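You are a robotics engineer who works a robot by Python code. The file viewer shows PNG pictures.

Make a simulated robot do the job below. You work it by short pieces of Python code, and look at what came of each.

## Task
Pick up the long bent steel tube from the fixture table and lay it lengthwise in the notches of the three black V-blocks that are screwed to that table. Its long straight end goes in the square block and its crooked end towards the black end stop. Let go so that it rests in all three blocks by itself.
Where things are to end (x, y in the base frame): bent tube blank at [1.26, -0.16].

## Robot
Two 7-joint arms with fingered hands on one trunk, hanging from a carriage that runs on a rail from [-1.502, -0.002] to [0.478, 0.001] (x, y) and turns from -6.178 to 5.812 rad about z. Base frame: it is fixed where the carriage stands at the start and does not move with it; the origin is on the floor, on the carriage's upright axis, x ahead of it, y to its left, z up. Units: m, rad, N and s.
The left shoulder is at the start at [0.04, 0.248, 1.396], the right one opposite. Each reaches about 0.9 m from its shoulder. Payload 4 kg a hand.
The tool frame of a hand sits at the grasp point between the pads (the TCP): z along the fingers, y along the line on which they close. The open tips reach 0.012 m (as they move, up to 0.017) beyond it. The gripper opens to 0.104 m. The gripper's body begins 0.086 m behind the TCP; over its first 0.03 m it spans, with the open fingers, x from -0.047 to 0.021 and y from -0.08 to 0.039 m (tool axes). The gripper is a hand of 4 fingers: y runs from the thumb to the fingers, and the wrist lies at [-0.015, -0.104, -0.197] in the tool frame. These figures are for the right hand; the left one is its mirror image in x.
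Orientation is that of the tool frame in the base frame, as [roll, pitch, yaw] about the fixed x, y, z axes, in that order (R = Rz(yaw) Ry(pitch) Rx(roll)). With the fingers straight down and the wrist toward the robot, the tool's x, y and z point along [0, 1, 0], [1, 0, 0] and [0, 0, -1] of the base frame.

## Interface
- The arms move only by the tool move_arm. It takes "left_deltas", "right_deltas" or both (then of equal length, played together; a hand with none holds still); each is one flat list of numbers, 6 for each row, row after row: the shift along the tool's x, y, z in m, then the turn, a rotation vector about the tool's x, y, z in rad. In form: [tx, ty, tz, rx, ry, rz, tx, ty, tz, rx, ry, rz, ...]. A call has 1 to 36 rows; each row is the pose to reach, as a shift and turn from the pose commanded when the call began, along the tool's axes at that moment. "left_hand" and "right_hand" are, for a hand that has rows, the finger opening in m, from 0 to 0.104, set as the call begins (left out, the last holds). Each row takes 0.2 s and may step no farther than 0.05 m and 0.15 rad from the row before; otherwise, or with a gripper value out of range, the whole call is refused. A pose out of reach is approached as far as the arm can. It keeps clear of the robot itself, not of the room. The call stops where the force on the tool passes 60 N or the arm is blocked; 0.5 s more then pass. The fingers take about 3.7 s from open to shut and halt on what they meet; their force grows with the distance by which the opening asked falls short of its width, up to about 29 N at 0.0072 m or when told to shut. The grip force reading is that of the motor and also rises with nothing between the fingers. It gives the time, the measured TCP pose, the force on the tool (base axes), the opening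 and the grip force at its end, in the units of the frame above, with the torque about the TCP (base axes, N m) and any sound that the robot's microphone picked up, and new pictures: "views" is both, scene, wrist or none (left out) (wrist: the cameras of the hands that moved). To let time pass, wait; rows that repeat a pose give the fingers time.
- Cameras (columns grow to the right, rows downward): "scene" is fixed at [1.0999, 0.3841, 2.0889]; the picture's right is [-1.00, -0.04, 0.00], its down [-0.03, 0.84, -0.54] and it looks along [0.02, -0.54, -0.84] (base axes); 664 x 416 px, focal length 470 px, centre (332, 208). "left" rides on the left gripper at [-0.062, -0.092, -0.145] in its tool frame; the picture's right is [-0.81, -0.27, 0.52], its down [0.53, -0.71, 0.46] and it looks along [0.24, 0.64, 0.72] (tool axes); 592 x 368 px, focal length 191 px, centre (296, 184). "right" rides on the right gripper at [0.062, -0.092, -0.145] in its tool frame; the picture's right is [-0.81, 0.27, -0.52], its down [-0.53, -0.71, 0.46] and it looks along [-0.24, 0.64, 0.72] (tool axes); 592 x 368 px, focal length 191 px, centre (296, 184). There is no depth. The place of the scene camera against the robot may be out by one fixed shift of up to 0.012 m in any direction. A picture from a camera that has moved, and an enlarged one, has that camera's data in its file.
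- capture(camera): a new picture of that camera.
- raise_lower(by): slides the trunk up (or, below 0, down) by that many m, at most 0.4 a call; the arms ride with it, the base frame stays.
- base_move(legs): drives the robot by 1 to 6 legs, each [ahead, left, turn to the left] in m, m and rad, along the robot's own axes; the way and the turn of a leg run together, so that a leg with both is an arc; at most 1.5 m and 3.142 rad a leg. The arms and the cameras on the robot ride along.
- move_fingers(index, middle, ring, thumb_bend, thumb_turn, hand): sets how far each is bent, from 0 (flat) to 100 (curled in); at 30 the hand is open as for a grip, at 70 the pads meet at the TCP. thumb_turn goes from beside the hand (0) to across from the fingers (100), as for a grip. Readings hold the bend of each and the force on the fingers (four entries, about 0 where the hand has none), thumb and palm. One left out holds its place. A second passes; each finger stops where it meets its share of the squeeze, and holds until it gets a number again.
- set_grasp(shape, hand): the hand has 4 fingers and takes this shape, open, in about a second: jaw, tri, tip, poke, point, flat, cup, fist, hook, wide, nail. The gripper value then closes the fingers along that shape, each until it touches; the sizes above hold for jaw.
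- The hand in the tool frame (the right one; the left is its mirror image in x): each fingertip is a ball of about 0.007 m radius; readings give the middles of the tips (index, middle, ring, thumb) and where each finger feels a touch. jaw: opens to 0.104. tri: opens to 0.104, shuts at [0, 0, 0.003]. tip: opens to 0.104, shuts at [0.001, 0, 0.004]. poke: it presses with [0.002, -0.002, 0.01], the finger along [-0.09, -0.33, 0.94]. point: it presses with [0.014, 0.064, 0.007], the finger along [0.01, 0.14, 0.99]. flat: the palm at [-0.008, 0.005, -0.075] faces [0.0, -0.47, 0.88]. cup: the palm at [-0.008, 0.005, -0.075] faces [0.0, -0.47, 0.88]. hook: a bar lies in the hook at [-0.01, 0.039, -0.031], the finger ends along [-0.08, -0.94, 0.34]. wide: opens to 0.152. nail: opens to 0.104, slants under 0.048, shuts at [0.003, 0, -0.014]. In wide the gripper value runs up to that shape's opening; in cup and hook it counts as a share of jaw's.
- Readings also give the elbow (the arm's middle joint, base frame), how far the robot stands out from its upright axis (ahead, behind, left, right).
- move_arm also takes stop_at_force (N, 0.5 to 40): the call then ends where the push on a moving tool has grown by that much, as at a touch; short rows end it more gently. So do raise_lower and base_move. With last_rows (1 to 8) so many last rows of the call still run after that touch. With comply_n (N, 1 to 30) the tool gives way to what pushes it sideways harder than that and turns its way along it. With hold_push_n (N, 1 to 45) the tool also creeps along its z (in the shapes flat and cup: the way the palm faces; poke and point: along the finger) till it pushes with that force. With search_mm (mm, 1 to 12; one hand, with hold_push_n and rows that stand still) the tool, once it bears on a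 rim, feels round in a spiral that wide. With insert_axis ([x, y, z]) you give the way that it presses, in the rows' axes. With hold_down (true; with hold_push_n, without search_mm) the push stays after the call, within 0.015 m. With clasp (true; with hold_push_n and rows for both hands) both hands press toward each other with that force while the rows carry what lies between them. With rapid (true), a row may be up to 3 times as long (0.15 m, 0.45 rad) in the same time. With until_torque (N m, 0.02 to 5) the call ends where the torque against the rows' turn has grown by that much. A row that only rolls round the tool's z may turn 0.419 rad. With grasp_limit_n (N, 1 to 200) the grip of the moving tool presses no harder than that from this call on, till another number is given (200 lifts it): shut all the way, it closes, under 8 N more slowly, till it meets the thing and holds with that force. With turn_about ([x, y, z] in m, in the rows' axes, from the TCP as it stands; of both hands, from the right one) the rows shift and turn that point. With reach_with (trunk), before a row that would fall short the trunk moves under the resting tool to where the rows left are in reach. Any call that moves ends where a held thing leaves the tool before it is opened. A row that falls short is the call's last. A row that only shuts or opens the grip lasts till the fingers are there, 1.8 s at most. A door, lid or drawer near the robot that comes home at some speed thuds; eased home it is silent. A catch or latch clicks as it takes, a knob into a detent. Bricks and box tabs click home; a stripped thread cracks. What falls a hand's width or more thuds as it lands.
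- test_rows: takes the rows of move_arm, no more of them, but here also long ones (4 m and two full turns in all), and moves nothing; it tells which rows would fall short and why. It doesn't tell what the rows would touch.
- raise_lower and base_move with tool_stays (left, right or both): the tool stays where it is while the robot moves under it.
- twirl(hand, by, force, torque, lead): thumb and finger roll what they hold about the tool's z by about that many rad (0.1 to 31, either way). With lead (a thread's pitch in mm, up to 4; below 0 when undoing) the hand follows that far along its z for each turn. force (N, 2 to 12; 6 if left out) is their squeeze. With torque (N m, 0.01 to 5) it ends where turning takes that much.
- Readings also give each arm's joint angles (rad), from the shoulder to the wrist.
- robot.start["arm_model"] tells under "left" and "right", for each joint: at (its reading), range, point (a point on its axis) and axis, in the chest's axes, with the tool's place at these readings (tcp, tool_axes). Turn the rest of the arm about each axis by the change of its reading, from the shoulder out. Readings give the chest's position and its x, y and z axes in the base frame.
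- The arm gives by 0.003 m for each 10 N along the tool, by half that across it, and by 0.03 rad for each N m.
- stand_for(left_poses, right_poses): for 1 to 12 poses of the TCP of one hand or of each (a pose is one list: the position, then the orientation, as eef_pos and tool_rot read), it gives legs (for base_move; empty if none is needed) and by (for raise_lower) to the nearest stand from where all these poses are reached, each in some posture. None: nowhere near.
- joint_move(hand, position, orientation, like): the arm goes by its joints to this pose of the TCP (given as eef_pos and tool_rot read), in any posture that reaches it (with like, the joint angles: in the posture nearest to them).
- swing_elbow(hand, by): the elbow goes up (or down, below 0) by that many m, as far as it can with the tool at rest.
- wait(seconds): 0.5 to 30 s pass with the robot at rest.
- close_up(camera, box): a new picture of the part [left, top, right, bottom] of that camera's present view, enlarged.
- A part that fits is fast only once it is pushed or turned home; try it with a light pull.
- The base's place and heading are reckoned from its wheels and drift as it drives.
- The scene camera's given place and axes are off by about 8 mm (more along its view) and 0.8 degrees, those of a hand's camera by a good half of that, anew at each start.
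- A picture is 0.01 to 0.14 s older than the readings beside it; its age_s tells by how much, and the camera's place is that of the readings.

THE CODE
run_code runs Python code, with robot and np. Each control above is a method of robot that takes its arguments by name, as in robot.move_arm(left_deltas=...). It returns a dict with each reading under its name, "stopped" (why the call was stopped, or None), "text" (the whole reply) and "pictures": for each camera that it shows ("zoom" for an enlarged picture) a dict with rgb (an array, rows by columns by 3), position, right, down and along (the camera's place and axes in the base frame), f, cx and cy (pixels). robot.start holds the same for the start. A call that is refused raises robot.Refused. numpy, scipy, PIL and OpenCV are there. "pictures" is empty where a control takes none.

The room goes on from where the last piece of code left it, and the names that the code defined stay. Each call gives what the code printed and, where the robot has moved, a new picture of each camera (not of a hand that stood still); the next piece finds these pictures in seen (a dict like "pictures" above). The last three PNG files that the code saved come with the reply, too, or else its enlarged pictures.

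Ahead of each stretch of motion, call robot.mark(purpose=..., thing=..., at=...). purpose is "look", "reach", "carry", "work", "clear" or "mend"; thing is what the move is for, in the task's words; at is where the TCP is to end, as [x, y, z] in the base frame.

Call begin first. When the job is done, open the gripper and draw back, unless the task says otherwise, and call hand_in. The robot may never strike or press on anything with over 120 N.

Request:
begin()

```text
The code runs in /workdir/runs/start0.
time_s: 0.0
left_eef_pos: [0.4589, -0.0252, 1.2029]
left_tool_rot: [-3.141, 0.0, 1.571]
left_force: [-0.1, 0.4, -0.5]
left_wrist_torque: [0.0, 0.03, 0.0]
left_gripper_width: 0.1037
left_grip_force: 0.1
left_shape: jaw
left_bend: [30.0, 30.0, 30.0, 30.0, 97.0]
left_finger forces: [0.0, 0.0, 0.0, 0.1, 0.0, 0.0]
left_fingertips: [[-0.0059, 0.0574, 0.0039], [0.0109, 0.0592, 0.004], [0.0278, 0.0596, 0.0001], [-0.0001, -0.0599, 0.0025]]
left_joint angles: [0.929, 0.199, -1.005, 2.04, 0.38, -2.0, 1.143]
left_elbow: [0.3075, 0.2862, 1.2168]
right_eef_pos: [0.4418, -0.4924, 1.1795]
right_tool_rot: [-3.141, 0.0, 1.572]
right_force: [-0.2, -0.4, -0.3]
right_wrist_torque: [0.01, 0.01, -0.03]
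right_gripper_width: 0.1037
right_grip_force: 0.0
right_shape: jaw
right_bend: [30.0, 30.0, 30.0, 30.0, 97.0]
right_finger forces: [0.0, 0.0, 0.0, 0.1, 0.0, 0.0]
right_fingertips: [[0.0058, 0.058, 0.003], [-0.0115, 0.0593, 0.0034], [-0.0277, 0.059, -0.0008], [-0.0001, -0.0587, 0.002]]
right_joint angles: [-0.202, 2.553, -0.583, 2.087, 0.997, 0.127, 1.351]
right_elbow: [0.1179, -0.4424, 1.6455]
trunk travel left (down, up): [-0.518, 0.245]
robot x, y, heading: [-0.0001, 0.0009, 0.002]
stands out: [0.535, 0.094, 0.361, 0.555]
chest position: [0.0014, -0.0006, 1.396]
chest axes: [[1.0, 0.0, 0.0], [0.0, 1.0, 0.0], [0.0, 0.0, 1.0]]
at 0 s; pictures: scene, right, left
```

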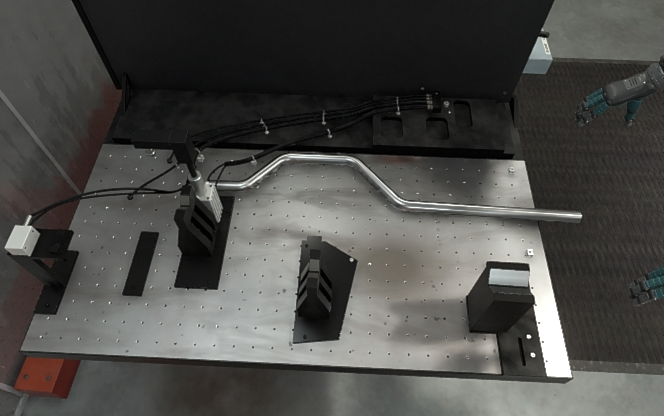

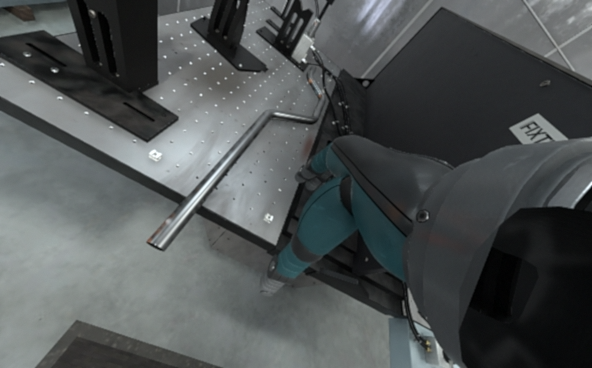

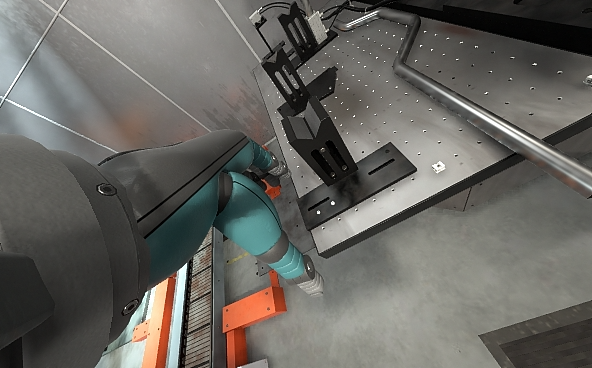

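```python
import json
from PIL import Image
s=robot.start
print(s.keys())
print(s['arm_model'])
for k,v in s['pictures'].items():
    print(k,{a:(b if a!='rgb' else b.shape) for a,b in v.items()})
P0=s['pictures']
def save(p,name,sc=1):
    im=Image.fromarray(p['rgb'])
    if sc!=1: im=im.resize((int(im.width*sc),int(im.height*sc)),Image.LANCZOS)
    im.save(name)
Z={}
for n,b in dict(a=[0,110,260,330],b=[200,120,460,360],c=[400,140,640,390]).items():
    r=robot.close_up(camera='scene',box=b)
    Z[n]=r['pictures']['zoom']
    print({a:(b if a!='rgb' else b.shape) for a,b in Z[n].items()})
```

```text
dict_keys(['stopped', 'text', 'time_s', 'left_eef_pos', 'left_tool_rot', 'left_force', 'left_wrist_torque', 'left_gripper_width', 'left_grip_force', 'left_shape', 'left_bend', 'left_finger forces', 'left_fingertips', 'left_joint angles', 'left_elbow', 'right_eef_pos', 'right_tool_rot', 'right_force', 'right_wrist_torque', 'right_gripper_width', 'right_grip_force', 'right_shape', 'right_bend', 'right_finger forces', 'right_fingertips', 'right_joint angles', 'right_elbow', 'trunk travel left (down, up)', 'robot x, y, heading', 'stands out', 'chest position', 'chest axes', 'pictures', 'arm_model'])
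{'left': {'at': [0.92921, 0.19827, -1.00444, 2.03959, 0.38013, -2.00032, 1.14371], 'range': [[-1.15192, 2.96706], [-0.40143, 2.56563], [-2.56563, 2.56563], [0.03491, 2.51327], [-2.86234, 2.86234], [-2.00713, 2.00713], [-3.00197, 3.00197]], 'point': [[0.04, 0.1765, 0.0], [0.04, 0.2483, 0.0], [0.1164, 0.2674, -0.0571], [0.3088, 0.2867, -0.1802], [0.3424, 0.1876, -0.1288], [0.3544, -0.0101, 0.0051], [0.3875, -0.0101, -0.0389]], 'axis': [[0.0, -1.0, 0.0], [0.5985, 0.0, 0.8011], [-0.7854, -0.1969, 0.5868], [-0.4204, -0.526, -0.7393], [-0.0504, 0.8271, -0.5598], [-0.7265, -0.415, -0.5476], [-0.602, 0.0002, 0.7985]], 'slides': [False, False, False, False, False, False, False], 'tcp': [0.4589, -0.0252, -0.1922], 'tool_axes': [[-0.0005, 1.0, -0.0007], [1.0, 0.0005, 0.0002], [0.0002, -0.0007, -1.0]]}, 'right': {'at': [-0.20281, 2.55394, -0.58329, 2.08724, 0.99676, 0.12828, 1.35158], 'range': [[-1.15192, 2.96706], [-0.40143, 2.56563], [-2.56563, 2.56563], [0.03491, 2.51327], [-2.86234, 2.86234], [-2.00713, 2.00713], [-3.00197, 3.00197]], 'point': [[0.04, -0.1765, 0.0], [0.04, -0.2483, 0.0], [0.0563, -0.3022, 0.0794], [0.1177, -0.4422, 0.2502], [0.1983, -0.4781, 0.1739], [0.3356, -0.508, -0.0195], [0.3687, -0.508, -0.0634]], 'axis': [[0.0, -1.0, 0.0], [-0.9795, 0.0, 0.2015], [0.1677, -0.5543, 0.8152], [0.6328, 0.6946, 0.3422], [0.5746, -0.1249, -0.8089], [0.7795, -0.2177, 0.5874], [0.6018, -0.0001, -0.7987]], 'slides': [False, False, False, False, False, False, False], 'tcp': [0.44, -0.493, -0.2167], 'tool_axes': [[0.0002, 1.0, 0.0], [1.0, -0.0002, -0.0001], [-0.0001, 0.0, -1.0]]}}
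scene {'position': array([1.0999, 0.3841, 2.0889]), 'right': array([-0.9992, -0.0405,  0.    ]), 'down': array([-0.0341,  0.8418, -0.5387]), 'along': array([ 0.0218, -0.5383, -0.8425]), 'f': 470.3, 'cx': 332.0, 'cy': 208.0, 'age_s': 0.047, 'rgb': (416, 664, 3)}
right {'position': array([ 0.3484, -0.4294,  1.3257]), 'right': array([ 0.2737, -0.8105,  0.518 ]), 'down': array([-0.7136, -0.5322, -0.4557]), 'along': array([ 0.6449, -0.245 , -0.7239]), 'f': 191.3, 'cx': 296.0, 'cy': 184.0, 'age_s': 0.026, 'rgb': (368, 592, 3)}
left {'position': array([ 0.3689, -0.0868,  1.3488]), 'right': array([-0.2754, -0.8107, -0.5167]), 'down': array([-0.7135,  0.5326, -0.4551]), 'along': array([ 0.6441,  0.2434, -0.7252]), 'f': 191.3, 'cx': 296.0, 'cy': 184.0, 'age_s': 0.024, 'rgb': (368, 592, 3)}
{'position': array([1.0999, 0.3841, 2.0889]), 'right': array([-0.9992, -0.0405,  0.    ]), 'down': array([-0.0341,  0.8418, -0.5387]), 'along': array([ 0.0218, -0.5383, -0.8425]), 'f': 889.3, 'cx': 627.8, 'cy': 185.3, 'age_s': 0.047, 'rgb': (416, 664, 3)}
{'position': array([1.0999, 0.3841, 2.0889]), 'right': array([-0.9992, -0.0405,  0.    ]), 'down': array([-0.0341,  0.8418, -0.5387]), 'along': array([ 0.0218, -0.5383, -0.8425]), 'f': 815.2, 'cx': 335.5, 'cy': 152.5, 'age_s': 0.047, 'rgb': (416, 664, 3)}
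{'position': array([1.0999, 0.3841, 2.0889]), 'right': array([-0.9992, -0.0405,  0.    ]), 'down': array([-0.0341,  0.8418, -0.5387]), 'along': array([ 0.0218, -0.5383, -0.8425]), 'f': 782.6, 'cx': 111.6, 'cy': 113.2, 'age_s': 0.047, 'rgb': (416, 664, 3)}
at 0 s; pictures: 002_zoom.png, 003_zoom.png, 004_zoom.png
```

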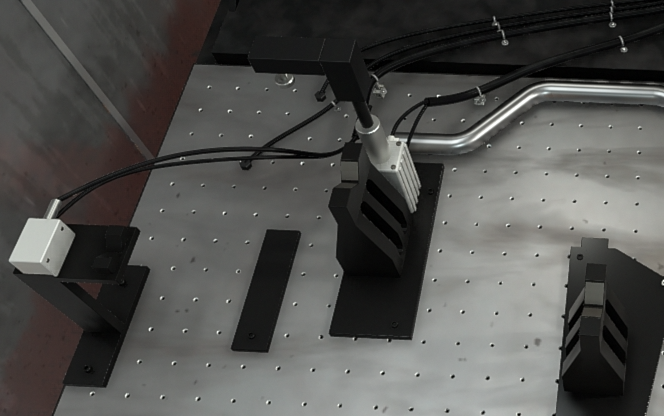

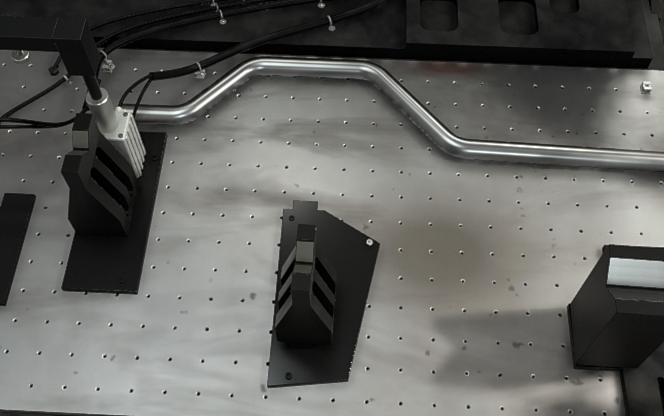

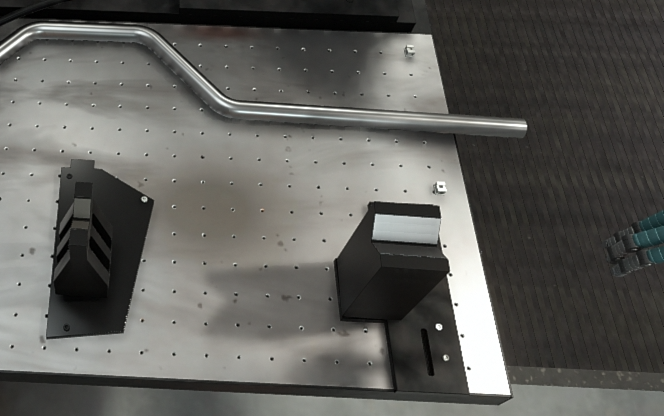

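```python
def zoom(cam,box,name=None,sc=2,gamma=1.0):
    r=robot.close_up(camera=cam,box=box)
    p=r['pictures']['zoom']
    if name:
        a=(255*(p['rgb']/255.)**gamma).astype(np.uint8)
        im=Image.fromarray(a).resize((a.shape[1]*sc,a.shape[0]*sc),Image.BICUBIC); im.save(name+'.png')
        Z[name]=p
    return p
zoom('scene',[130,120,290,260],'b3',gamma=0.55)
zoom('scene',[245,225,405,345],'b2',gamma=0.55)
zoom('scene',[430,245,590,345],'b1',gamma=0.55)
```

```text
at 0 s; pictures: b3.png, b2.png, b1.png
```

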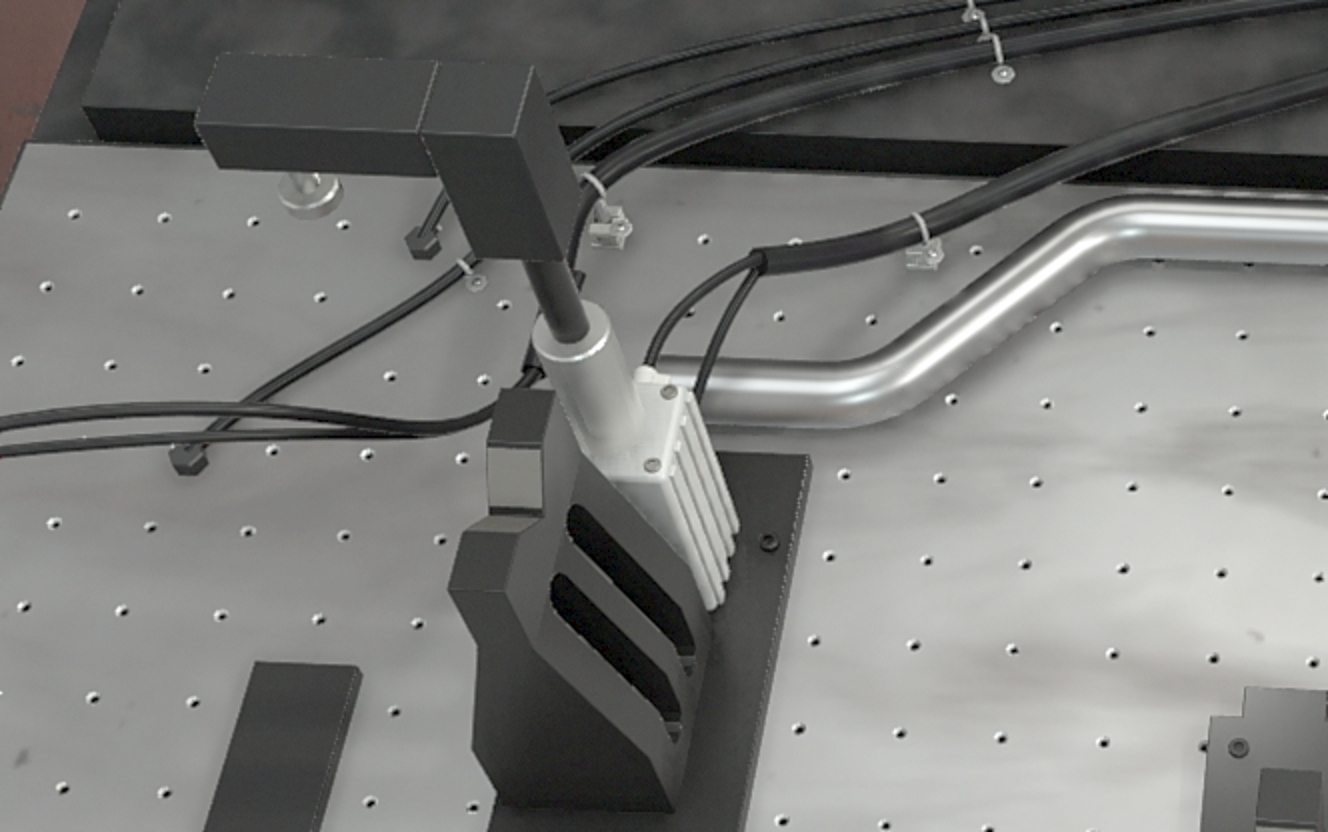

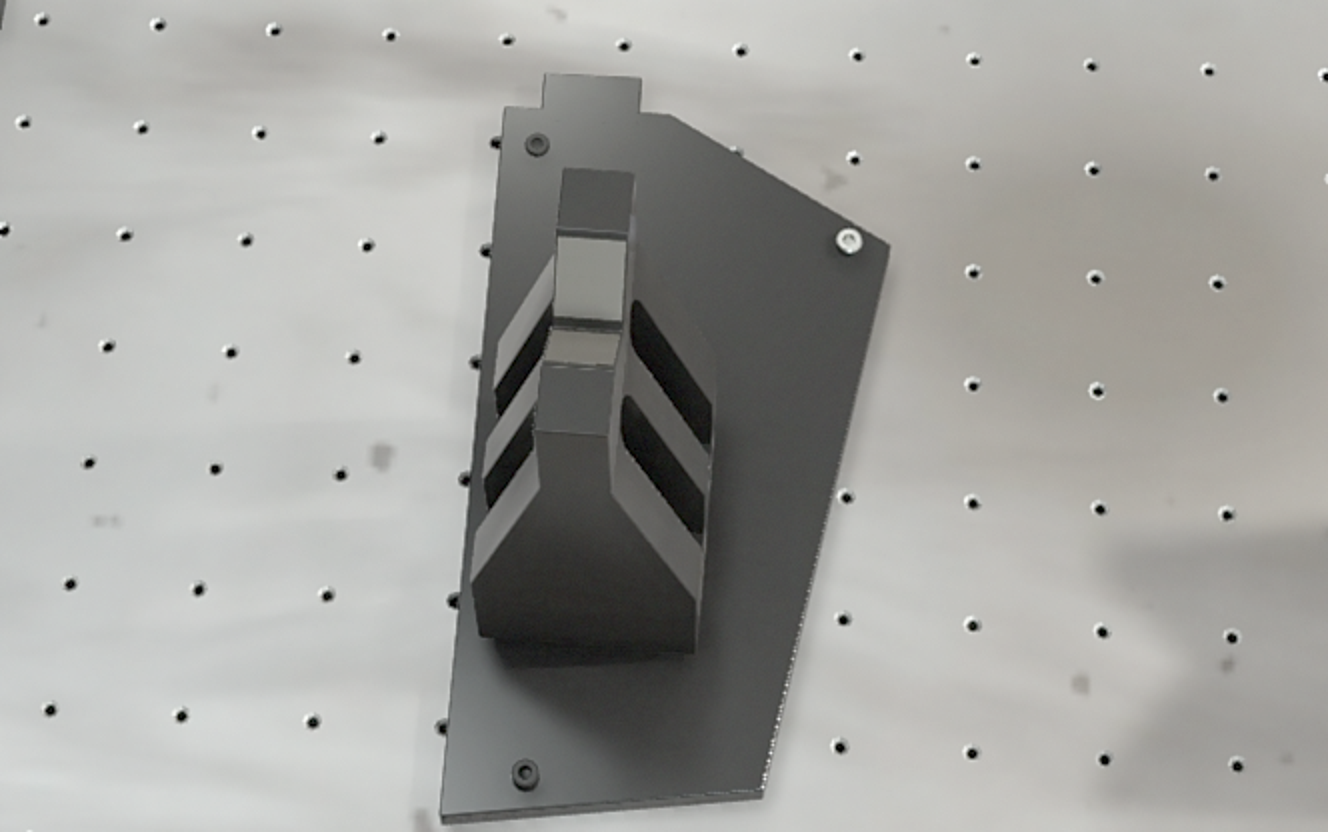

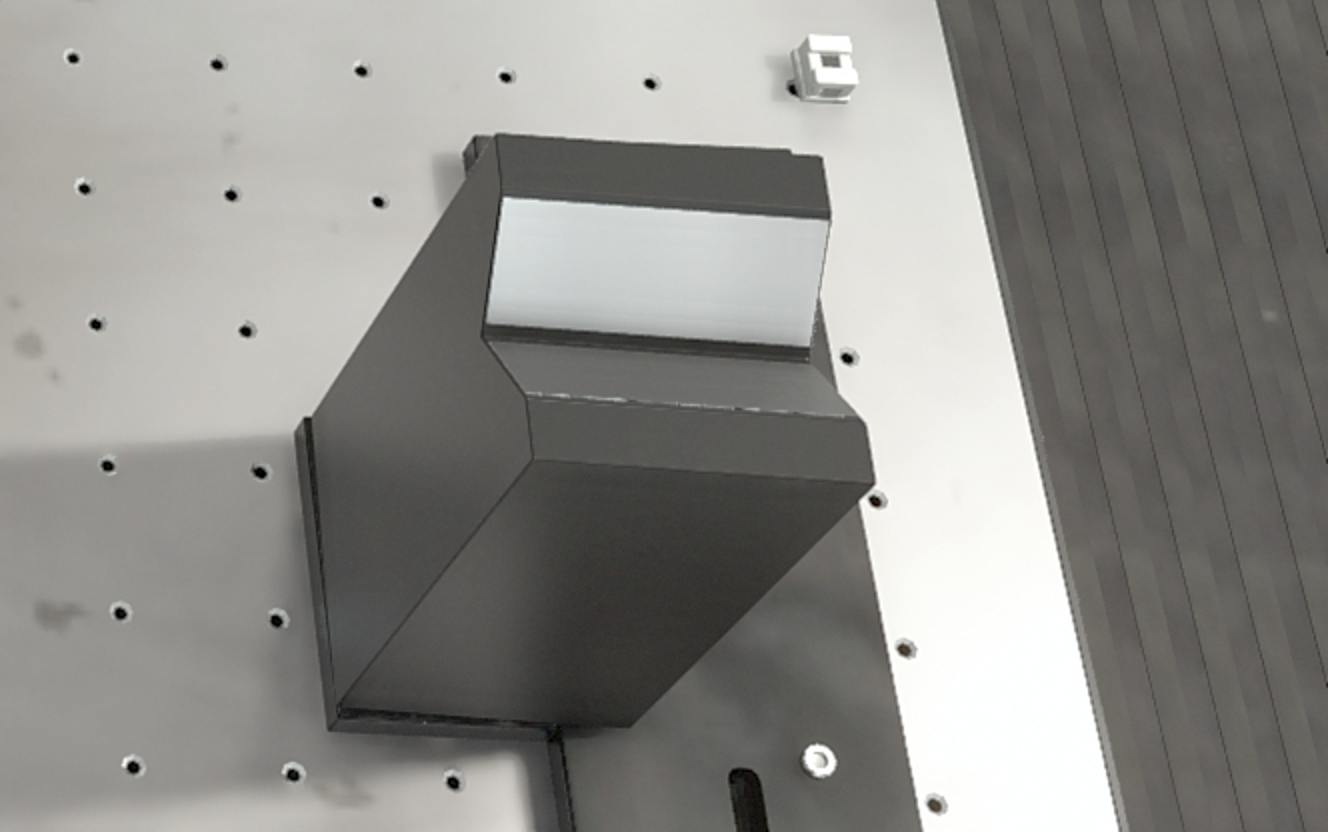

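```python
zoom('left',[240,0,400,110],'L1',gamma=0.55)
zoom('left',[250,80,450,240],'L2',gamma=0.55)
zoom('scene',[0,200,160,330],'stop',gamma=0.55)
```

```text
at 0 s; pictures: L1.png, L2.png, stop.png
```

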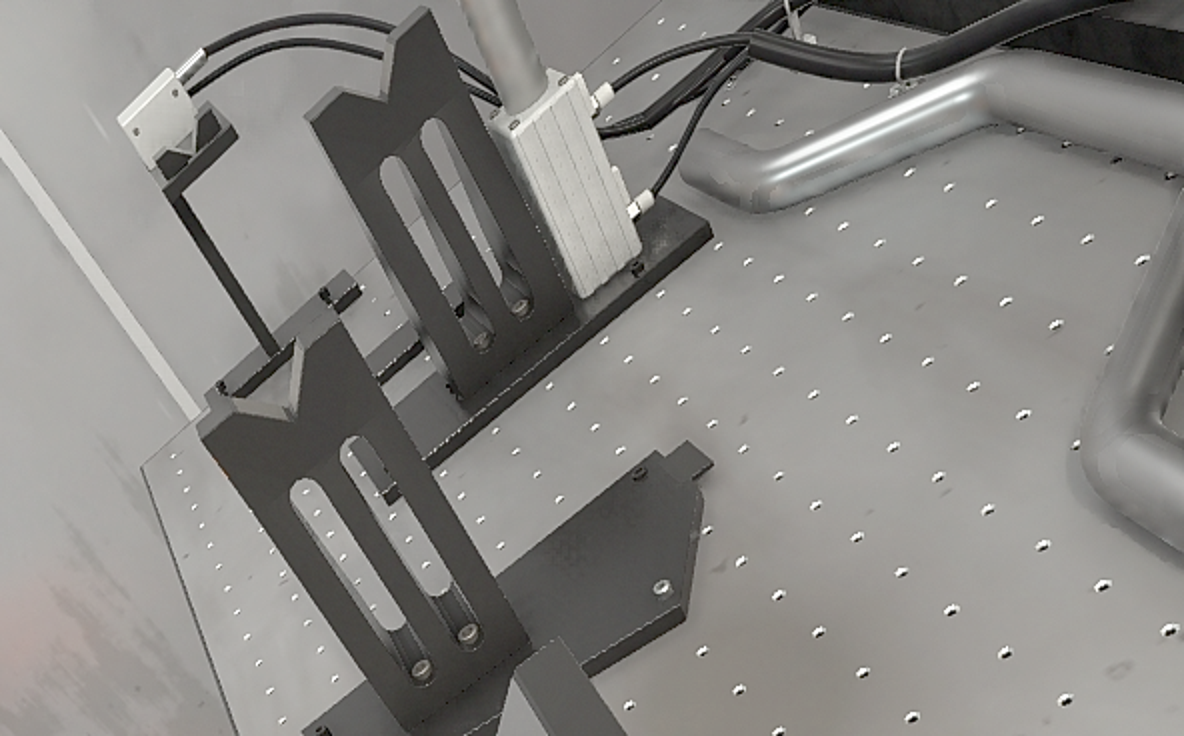

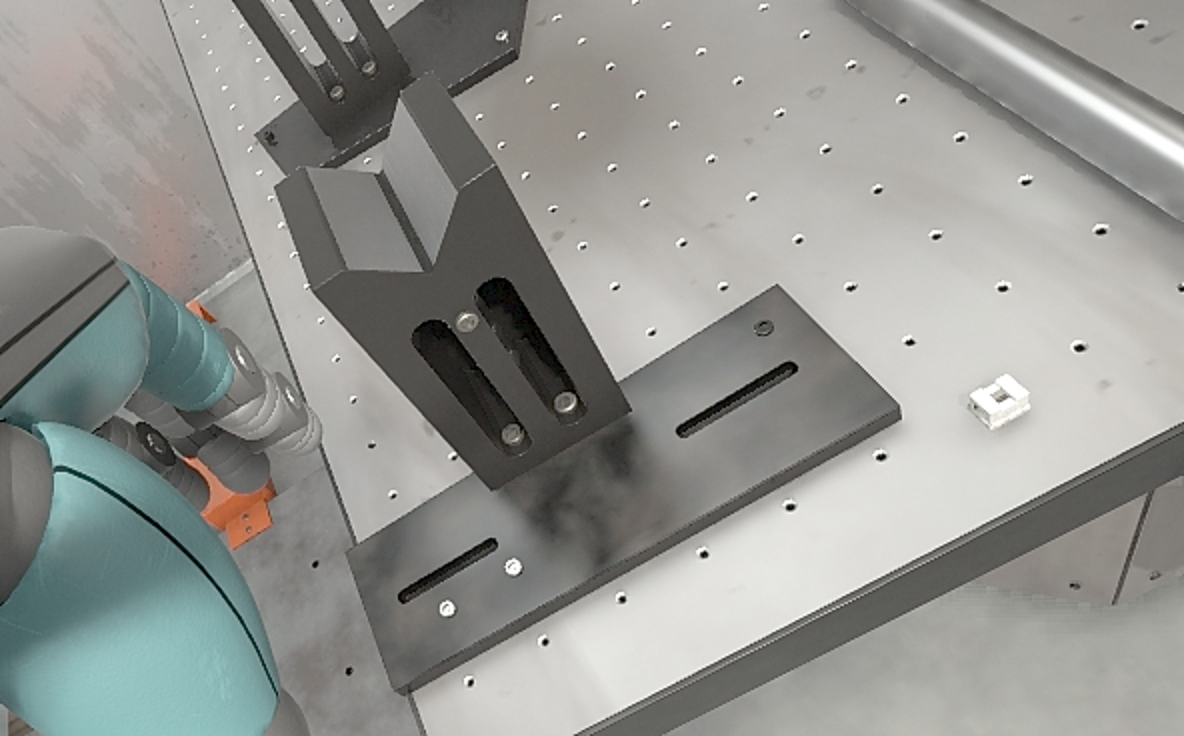

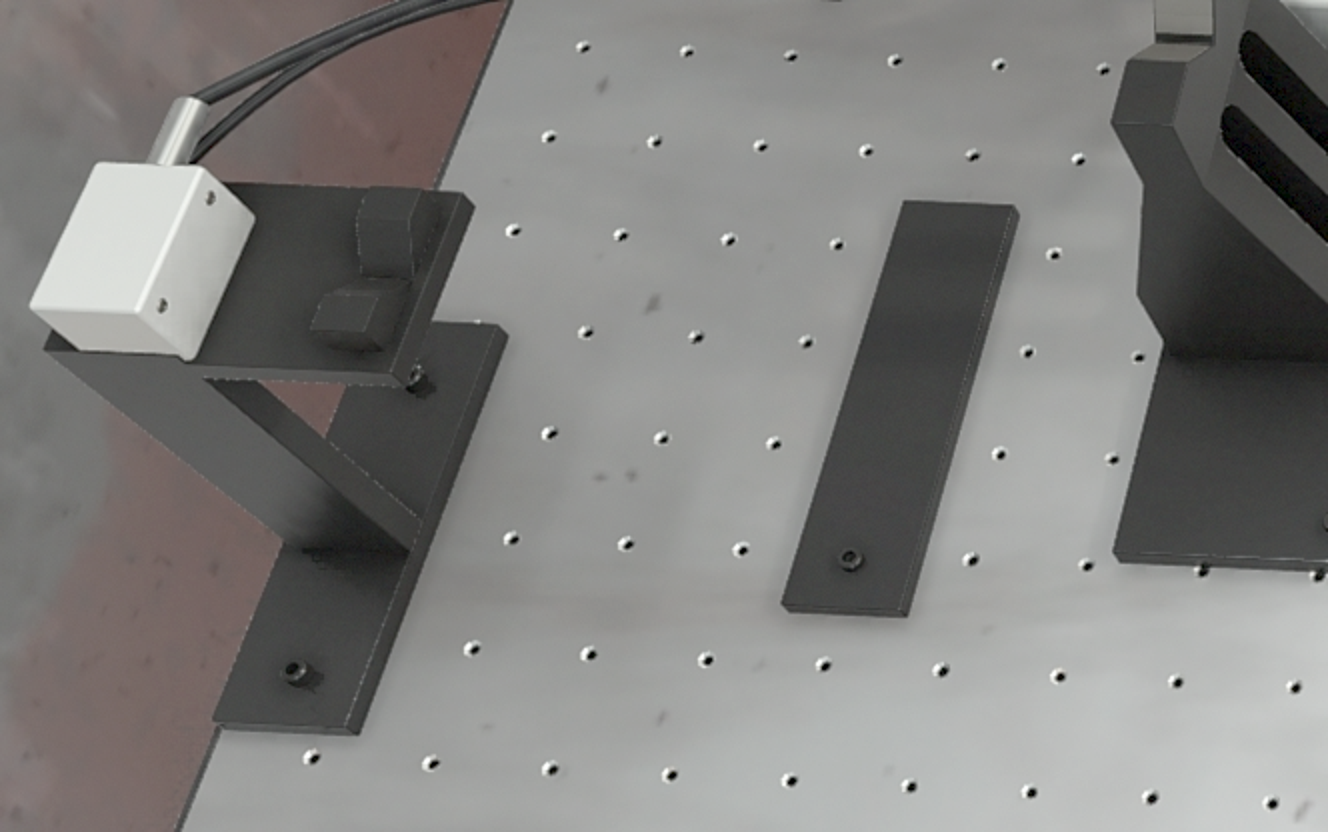

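```python
zoom('right',[220,20,380,140],'R1',gamma=0.55)
zoom('right',[110,100,330,270],'R2',gamma=0.7)
zoom('left',[320,0,592,210],'L3',gamma=0.7)
```

```text
at 0 s; pictures: R1.png, R2.png, L3.png
```

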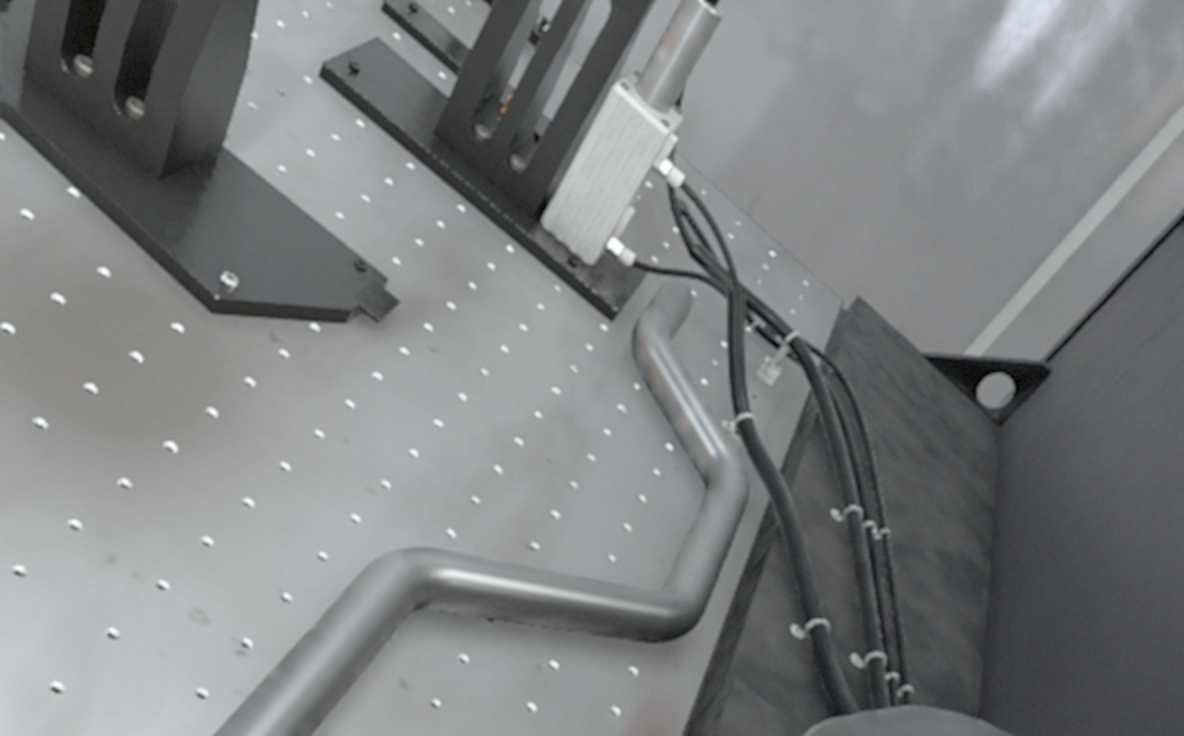

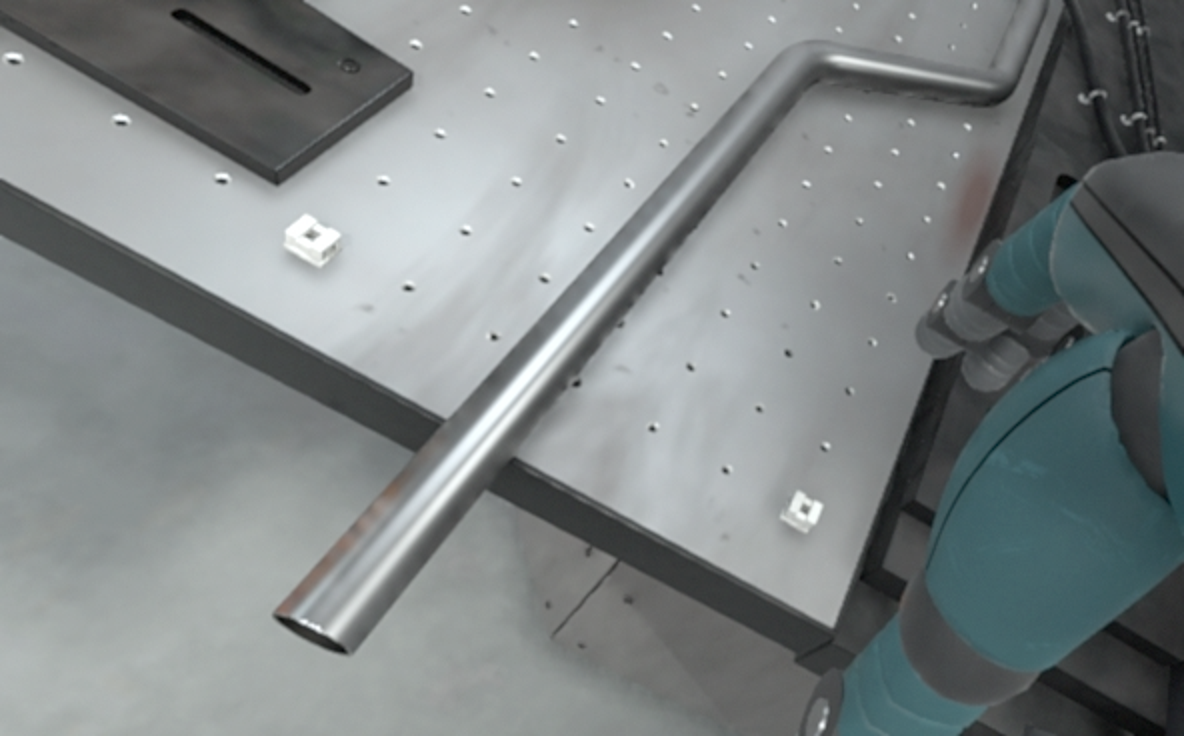

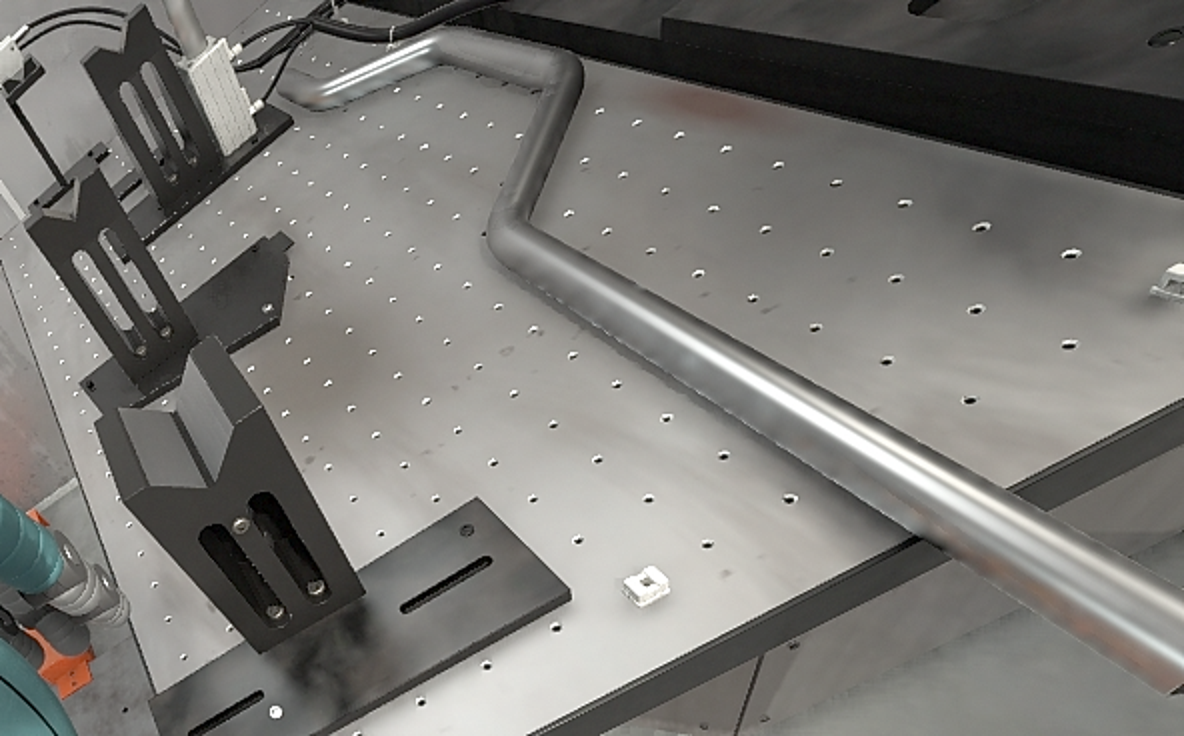

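```python
np.set_printoptions(precision=4,suppress=True,linewidth=160)
def ray(p,u,v,sc=2):
    u=u/sc;v=v/sc
    d=np.array(p['along'])+np.array(p['right'])*(u-p['cx'])/p['f']+np.array(p['down'])*(v-p['cy'])/p['f']
    return np.array(p['position']),d/np.linalg.norm(d)
def tri(obs):
    A=np.zeros((3,3));b=np.zeros(3);rs=[]
    for n,u,v in obs:
        o,d=ray(Z[n],u,v);M=np.eye(3)-np.outer(d,d);A+=M;b+=M@o;rs.append((o,M))
    x=np.linalg.solve(A,b)
    return x,[round(float(np.linalg.norm(M@(x-o))),4) for o,M in rs]
def onz(n,u,v,z):
    o,d=ray(Z[n],u,v);return o+d*(z-o[2])/d[2]
def proj(p,X,sc=2):
    d=np.asarray(X)-p['position'];z=d@p['along']
    return np.stack([(p['cx']+p['f']*(d@p['right'])/z)*sc,(p['cy']+p['f']*(d@p['down'])/z)*sc],-1)
C=dict(
 b1_nr=[('b1',822,157),('L2',497,165)],
 b1_nre=[('b1',830,217),('L2',459,189)],
 b1_nv=[('b1',810,355),('L2',430,268)],
 b1_nle=[('b1',862,420),('L2',345,268)],
 b1_nl=[('b1',874,483),('L2',314,290)],
 b1_fr=[('b1',497,134),('L2',431,71)],
 b1_fre=[('b1',501,194),('L2',401,92)],
 b1_fv=[('b1',484,333),('L2',379,173)],
 b1_fle=[('b1',527,397),('L2',303,167)],
 b1_fl=[('b1',533,459),('L2',275,188)],
 tie=[('b1',830,62),('L2',1000,395),('R2',313,235)],
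 ws2=[('b2',848,239),('L1',662,587),('R1',228,281)],
 ws1=[('b1',819,760),('L2',513,567)],
 ds2=[('b2',537,144),('L1',640,472),('R1',360,265)],
 ds3=[('b3',769,541),('L1',637,267),('R1',573,260)],
 b2_nr=[('b2',634,172),('L1',338,314)],
 b2_nl=[('b2',608,434),('L1',203,437)],
 b2_nv=[('b2',620,328),('L1',294,423)],
 b3_nr=[('b3',555,390),('L1',430,10)],
 b3_nl=[('b3',505,591),('L1',311,121)],
 b3_nv=[('b3',541,515),('L1',387,102)],
)
for k,o in C.items(): print(k,*tri(o))
```

```text
b1_nr [ 0.6693 -0.1122  1.1148] [0.0063, 0.0063]
b1_nre [ 0.6708 -0.0944  1.1149] [0.0067, 0.0067]
b1_nv [ 0.6727 -0.0659  1.0877] [0.0073, 0.0073]
b1_nle [ 0.6739 -0.0365  1.1139] [0.0077, 0.0077]
b1_nl [ 0.6744 -0.0194  1.1136] [0.0082, 0.0082]
b1_fr [ 0.7573 -0.1158  1.1138] [0.006, 0.006]
b1_fre [ 0.7588 -0.0986  1.1134] [0.0069, 0.0069]
b1_fv [ 0.7599 -0.0694  1.0846] [0.0064, 0.0064]
b1_fle [ 0.7608 -0.04    1.1125] [0.0075, 0.0075]
b1_fl [ 0.7619 -0.0225  1.1122] [0.0075, 0.0075]
tie [ 0.5721 -0.2516  0.9098] [0.0078, 0.0058, 0.0034]
ws2 [ 1.0682 -0.2062  0.9089] [0.0037, 0.0092, 0.0066]
ws1 [ 0.6228 -0.0093  0.916 ] [0.0085, 0.0085]
ds2 [ 1.1957 -0.2453  0.9054] [0.0034, 0.0098, 0.0077]
ds3 [ 1.4371 -0.349   0.9057] [0.0029, 0.0103, 0.0105]
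b2_nr [ 1.1479 -0.1336  1.1062] [0.0064, 0.0064]
b2_nl [ 1.152  -0.0402  1.1038] [0.0075, 0.0075]
b2_nv [ 1.1508 -0.0862  1.0804] [0.0052, 0.0052]
b3_nr [ 1.4897 -0.3063  1.1007] [0.0044, 0.0044]
b3_nl [ 1.4904 -0.2058  1.1006] [0.0056, 0.0056]
b3_nv [ 1.4913 -0.2562  1.0788] [0.0048, 0.0048]
at 0 s; pictures: none, as the robot has not moved
```

```python
from scipy.optimize import least_squares
from scipy.spatial.transform import Rotation as Rot
import cv2, copy
Zraw={k:copy.deepcopy(v) for k,v in Z.items()}
def camof(n): return 'left' if n[0]=='L' else 'right' if n[0]=='R' else 'scene'
def corr(p,c):
    # c: shift in camera axes (3), rotvec in camera axes(3)
    M=np.stack([p['right'],p['down'],p['along']],1)
    U,_,Vt=np.linalg.svd(M);M=U@Vt
    M2=M@Rot.from_rotvec(c[3:6]).as_matrix()
    q=dict(p);q['position']=np.array(p['position'])+M@c[:3];q['right'],q['down'],q['along']=M2.T
    return q
names=list(C.keys())
X0=np.array([tri(C[k])[0] for k in names])
cams=['scene','left','right']
sig={'scene':np.r_[[0.008]*2,0.011,[0.009]*3],'left':np.r_[[0.003]*3,[0.006]*3],'right':np.r_[[0.003]*3,[0.006]*3]}
def res(x):
    cc={c:x[6*i:6*i+6] for i,c in enumerate(cams)}
    X=x[18:].reshape(-1,3);r=[]
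    Q={n:corr(Zraw[n],cc[camof(n)]) for n in Zraw}
    for k,Xk in zip(names,X):
        for n,u,v in C[k]:
            r+=list((proj(Q[n],Xk)-[u,v])/2.5)
    for c in cams:r+=list(cc[c]/sig[c])
    return np.array(r)
sol=least_squares(res,np.r_[np.zeros(18),X0.ravel()],loss='soft_l1')
print(sol.x[:18].reshape(3,6));print(np.round(sol.fun,1))
for k,Xk in zip(names,sol.x[18:].reshape(-1,3)):print(k,Xk)
CC={c:sol.x[6*i:6*i+6] for i,c in enumerate(cams)}
for n in Zraw: Z[n]=corr(Zraw[n],CC[camof(n)])
for n,pts in dict(b2=[(42,19),(158,24),(274,30),(1208,70),(50,710),(1237,765)],b1=[(72,57),(650,83),(133,766),(935,804)],stop=[(583,47),(312,757),(1271,803)],L2=[(881,456),(790,506),(703,553),(1079,346),(470,681)],R2=[(222,178),(121,119),(383,180),(726,469),(825,447)]).items():
    for u,v in pts: print(n,u,v,onz(n,u,v,0.895))
```

```text
[[-0.0029 -0.0024  0.0188 -0.0005 -0.0021 -0.0057]
 [-0.0008  0.0013  0.0015 -0.0063 -0.0018 -0.0038]
 [ 0.0015  0.0002 -0.0014  0.002   0.0056  0.0072]]
[ 0.   0.2  0.1 -0.2  0.   0.   0.  -0.1 -0.  -0.  -0.   0.  -0.  -0.  -0.   0.  -0.1 -0.2 -0.2  0.4  0.   0.2  0.2 -0.3 -0.  -0.3 -0.3  0.4  0.1  0.4  0.4
 -0.7 -0.  -0.1 -0.1  0.2 -0.  -0.  -0.   0.  -0.  -0.1 -0.2 -0.2 -0.2  0.3  0.   0.2  0.4  0.3  0.5 -0.4  0.   0.1  0.1 -0.1 -0.  -0.2 -0.1  0.4  0.1 -0.1
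  0.  -0.  -0.3 -0.1 -0.   0.2 -0.  -0.5 -0.3  0.6 -0.1 -0.6 -0.5  0.9  0.1  0.8  0.5 -1.2 -0.   0.3  0.2 -0.3  0.  -0.2 -0.1  0.2 -0.   0.3  0.2 -0.3 -0.4
 -0.3  1.7 -0.1 -0.2 -0.6 -0.3  0.4  0.5 -1.  -0.3 -0.6  0.5  0.1 -0.5  0.3  0.9  1.2]
b1_nr [ 0.6779 -0.115   1.1091]
b1_nre [ 0.6791 -0.097   1.1095]
b1_nv [ 0.68   -0.0684  1.0824]
b1_nle [ 0.6811 -0.0387  1.1093]
b1_nl [ 0.6811 -0.0215  1.1092]
b1_fr [ 0.7656 -0.1178  1.1092]
b1_fre [ 0.7668 -0.1002  1.1089]
b1_fv [ 0.7671 -0.0714  1.0804]
b1_fle [ 0.7678 -0.0414  1.1087]
b1_fl [ 0.7686 -0.0241  1.1085]
tie [ 0.5788 -0.254   0.9048]
ws2 [ 1.0749 -0.2068  0.908 ]
ws1 [ 0.6273 -0.0128  0.911 ]
ds2 [ 1.2017 -0.2455  0.9049]
ds3 [ 1.4418 -0.3488  0.9057]
b2_nr [ 1.1518 -0.1316  1.104 ]
b2_nl [ 1.1546 -0.0386  1.1018]
b2_nv [ 1.1541 -0.0852  1.0785]
b3_nr [ 1.4898 -0.3008  1.0985]
b3_nl [ 1.4894 -0.2008  1.0988]
b3_nv [ 1.4909 -0.2512  1.0768]
b2 42 19 [ 1.4135 -0.2996  0.895 ]
b2 158 24 [ 1.3647 -0.2994  0.895 ]
b2 274 30 [ 1.316  -0.2989  0.895 ]
b2 1208 70 [ 0.9276 -0.2981  0.895 ]
b2 50 710 [ 1.3643 -0.0067  0.895 ]
b2 1237 765 [ 0.9272 -0.0067  0.895 ]
b1 72 57 [ 0.8306 -0.249   0.895 ]
b1 650 83 [ 0.6365 -0.2483  0.895 ]
b1 133 766 [ 0.8303 -0.0064  0.895 ]
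b1 935 804 [ 0.588  -0.0061  0.895 ]
stop 583 47 [ 1.8529 -0.349   0.895 ]
stop 312 757 [ 1.8527 -0.0079  0.895 ]
stop 1271 803 [ 1.462  -0.0072  0.895 ]
L2 881 456 [ 0.5853 -0.1999  0.895 ]
L2 790 506 [ 0.5856 -0.1516  0.895 ]
L2 703 553 [ 0.5862 -0.1031  0.895 ]
L2 1079 346 [ 0.5855 -0.2968  0.895 ]
L2 470 681 [0.5869 0.0413 0.895 ]
R2 222 178 [ 0.5873 -0.2026  0.895 ]
R2 121 119 [ 0.588  -0.1545  0.895 ]
R2 383 180 [ 0.6349 -0.2509  0.895 ]
R2 726 469 [ 0.5851 -0.49    0.895 ]
R2 825 447 [ 0.633  -0.5388  0.895 ]
at 0 s; pictures: none, as the robot has not moved
```

```python
for n,b in dict(t1=[440,165,600,265],t2=[320,140,480,240],t3=[200,130,360,230]).items():
    zoom('scene',b,n,gamma=0.8); Zraw[n]=copy.deepcopy(Z[n]); Z[n]=corr(Zraw[n],CC['scene'])
# hole detection
def gridpt(g,i,j):
    c,s=np.cos(g[3]),np.sin(g[3])
    i=np.asarray(i,float);j=np.asarray(j,float)
    return np.stack([g[0]+g[4]*(c*i-s*j),g[1]+g[4]*(s*i+c*j),g[2]+0*i],-1)
g0=np.array([0.587,-0.0062,0.895,0.0,0.04865])
H=[]
for n in ['b1','b2','b3','stop','t1','t2','t3','L1','L2','L3','R1','R2']:
    p=Z[n];G=p['rgb'].astype(np.float32).mean(2)
    bg=cv2.medianBlur(G.astype(np.uint8),21).astype(np.float32)
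    D=np.abs(G-bg);m=(D>np.maximum(18,0.15*bg)).astype(np.uint8)
    m=cv2.morphologyEx(m,cv2.MORPH_CLOSE,np.ones((3,3),np.uint8))
    N,lab,st,cen=cv2.connectedComponentsWithStats(m)
    cnt=0
    for k in range(1,N):
        x,y,w,h,a=st[k]
        if a<6 or w>16 or h>16 or x<2 or y<2 or bg[y,x]<60: continue
        u,v=(x+w/2)*2,(y+h/2)*2
        X=onz(n,u,v,0.895);ij=(X[:2]-g0[:2])/g0[4];r=np.round(ij)
        dist=np.linalg.norm(X-p['position']);exp=0.008*p['f']/dist
        if np.abs(ij-r).max()<0.15 and max(w,h)>0.6*exp and a>0.45*w*h:
            H.append((n,u,v,r[0],r[1]));cnt+=1
    print(n,cnt)
Hn={n:np.array([h[1:] for h in H if h[0]==n]) for n in set(h[0] for h in H)}
def res2(x):
    cc={c:x[6*i:6*i+6] for i,c in enumerate(cams)}
    r=list(res(x[:-5]));g=x[-5:]
    for n,A in Hn.items():
        r+=list(((proj(corr(Zraw[n],cc[camof(n)]),gridpt(g,A[:,2],A[:,3]))-A[:,:2])/2.5).ravel())
    return np.array(r)
sol2=least_squares(res2,np.r_[sol.x,g0],loss='soft_l1')
print(sol2.x[:18].reshape(3,6),sol2.x[-5:],np.median(np.abs(sol2.fun)))
for k,Xk in zip(names,sol2.x[18:-5].reshape(-1,3)):print(k,Xk)
```

```text
b1 17
b2 52
b3 70
stop 50
t1 24
t2 42
t3 39
L1 41
L2 58
L3 85
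R1 55
R2 56
[[-0.0065 -0.0016  0.0279 -0.0012  0.0037 -0.0051]
 [ 0.0004  0.0018  0.0023 -0.0067 -0.0042 -0.0037]
 [ 0.0018 -0.0006 -0.0037  0.0016  0.0023  0.0053]] [ 0.5867 -0.0062  0.8933 -0.0035  0.0483] 0.1643685932272092
b1_nr [ 0.6778 -0.1145  1.1079]
b1_nre [ 0.679  -0.0965  1.1083]
b1_nv [ 0.68   -0.068   1.0814]
b1_nle [ 0.6812 -0.0385  1.1082]
b1_nl [ 0.6814 -0.0213  1.1081]
b1_fr [ 0.7653 -0.1171  1.1083]
b1_fre [ 0.7666 -0.0996  1.108 ]
b1_fv [ 0.7668 -0.071   1.0796]
b1_fle [ 0.7677 -0.0412  1.1078]
b1_fl [ 0.7686 -0.0239  1.1077]
tie [ 0.5778 -0.252   0.9055]
ws2 [ 1.0714 -0.2049  0.9097]
ws1 [ 0.6269 -0.0124  0.911 ]
ds2 [ 1.1968 -0.2433  0.9068]
ds3 [ 1.434  -0.3454  0.908 ]
b2_nr [ 1.1488 -0.1307  1.1042]
b2_nl [ 1.152  -0.0383  1.1023]
b2_nv [ 1.1512 -0.0846  1.0791]
b3_nr [ 1.4823 -0.298   1.0995]
b3_nl [ 1.4822 -0.1989  1.0999]
b3_nv [ 1.4835 -0.2489  1.078 ]
at 0 s; pictures: t1.png, t2.png, t3.png
```

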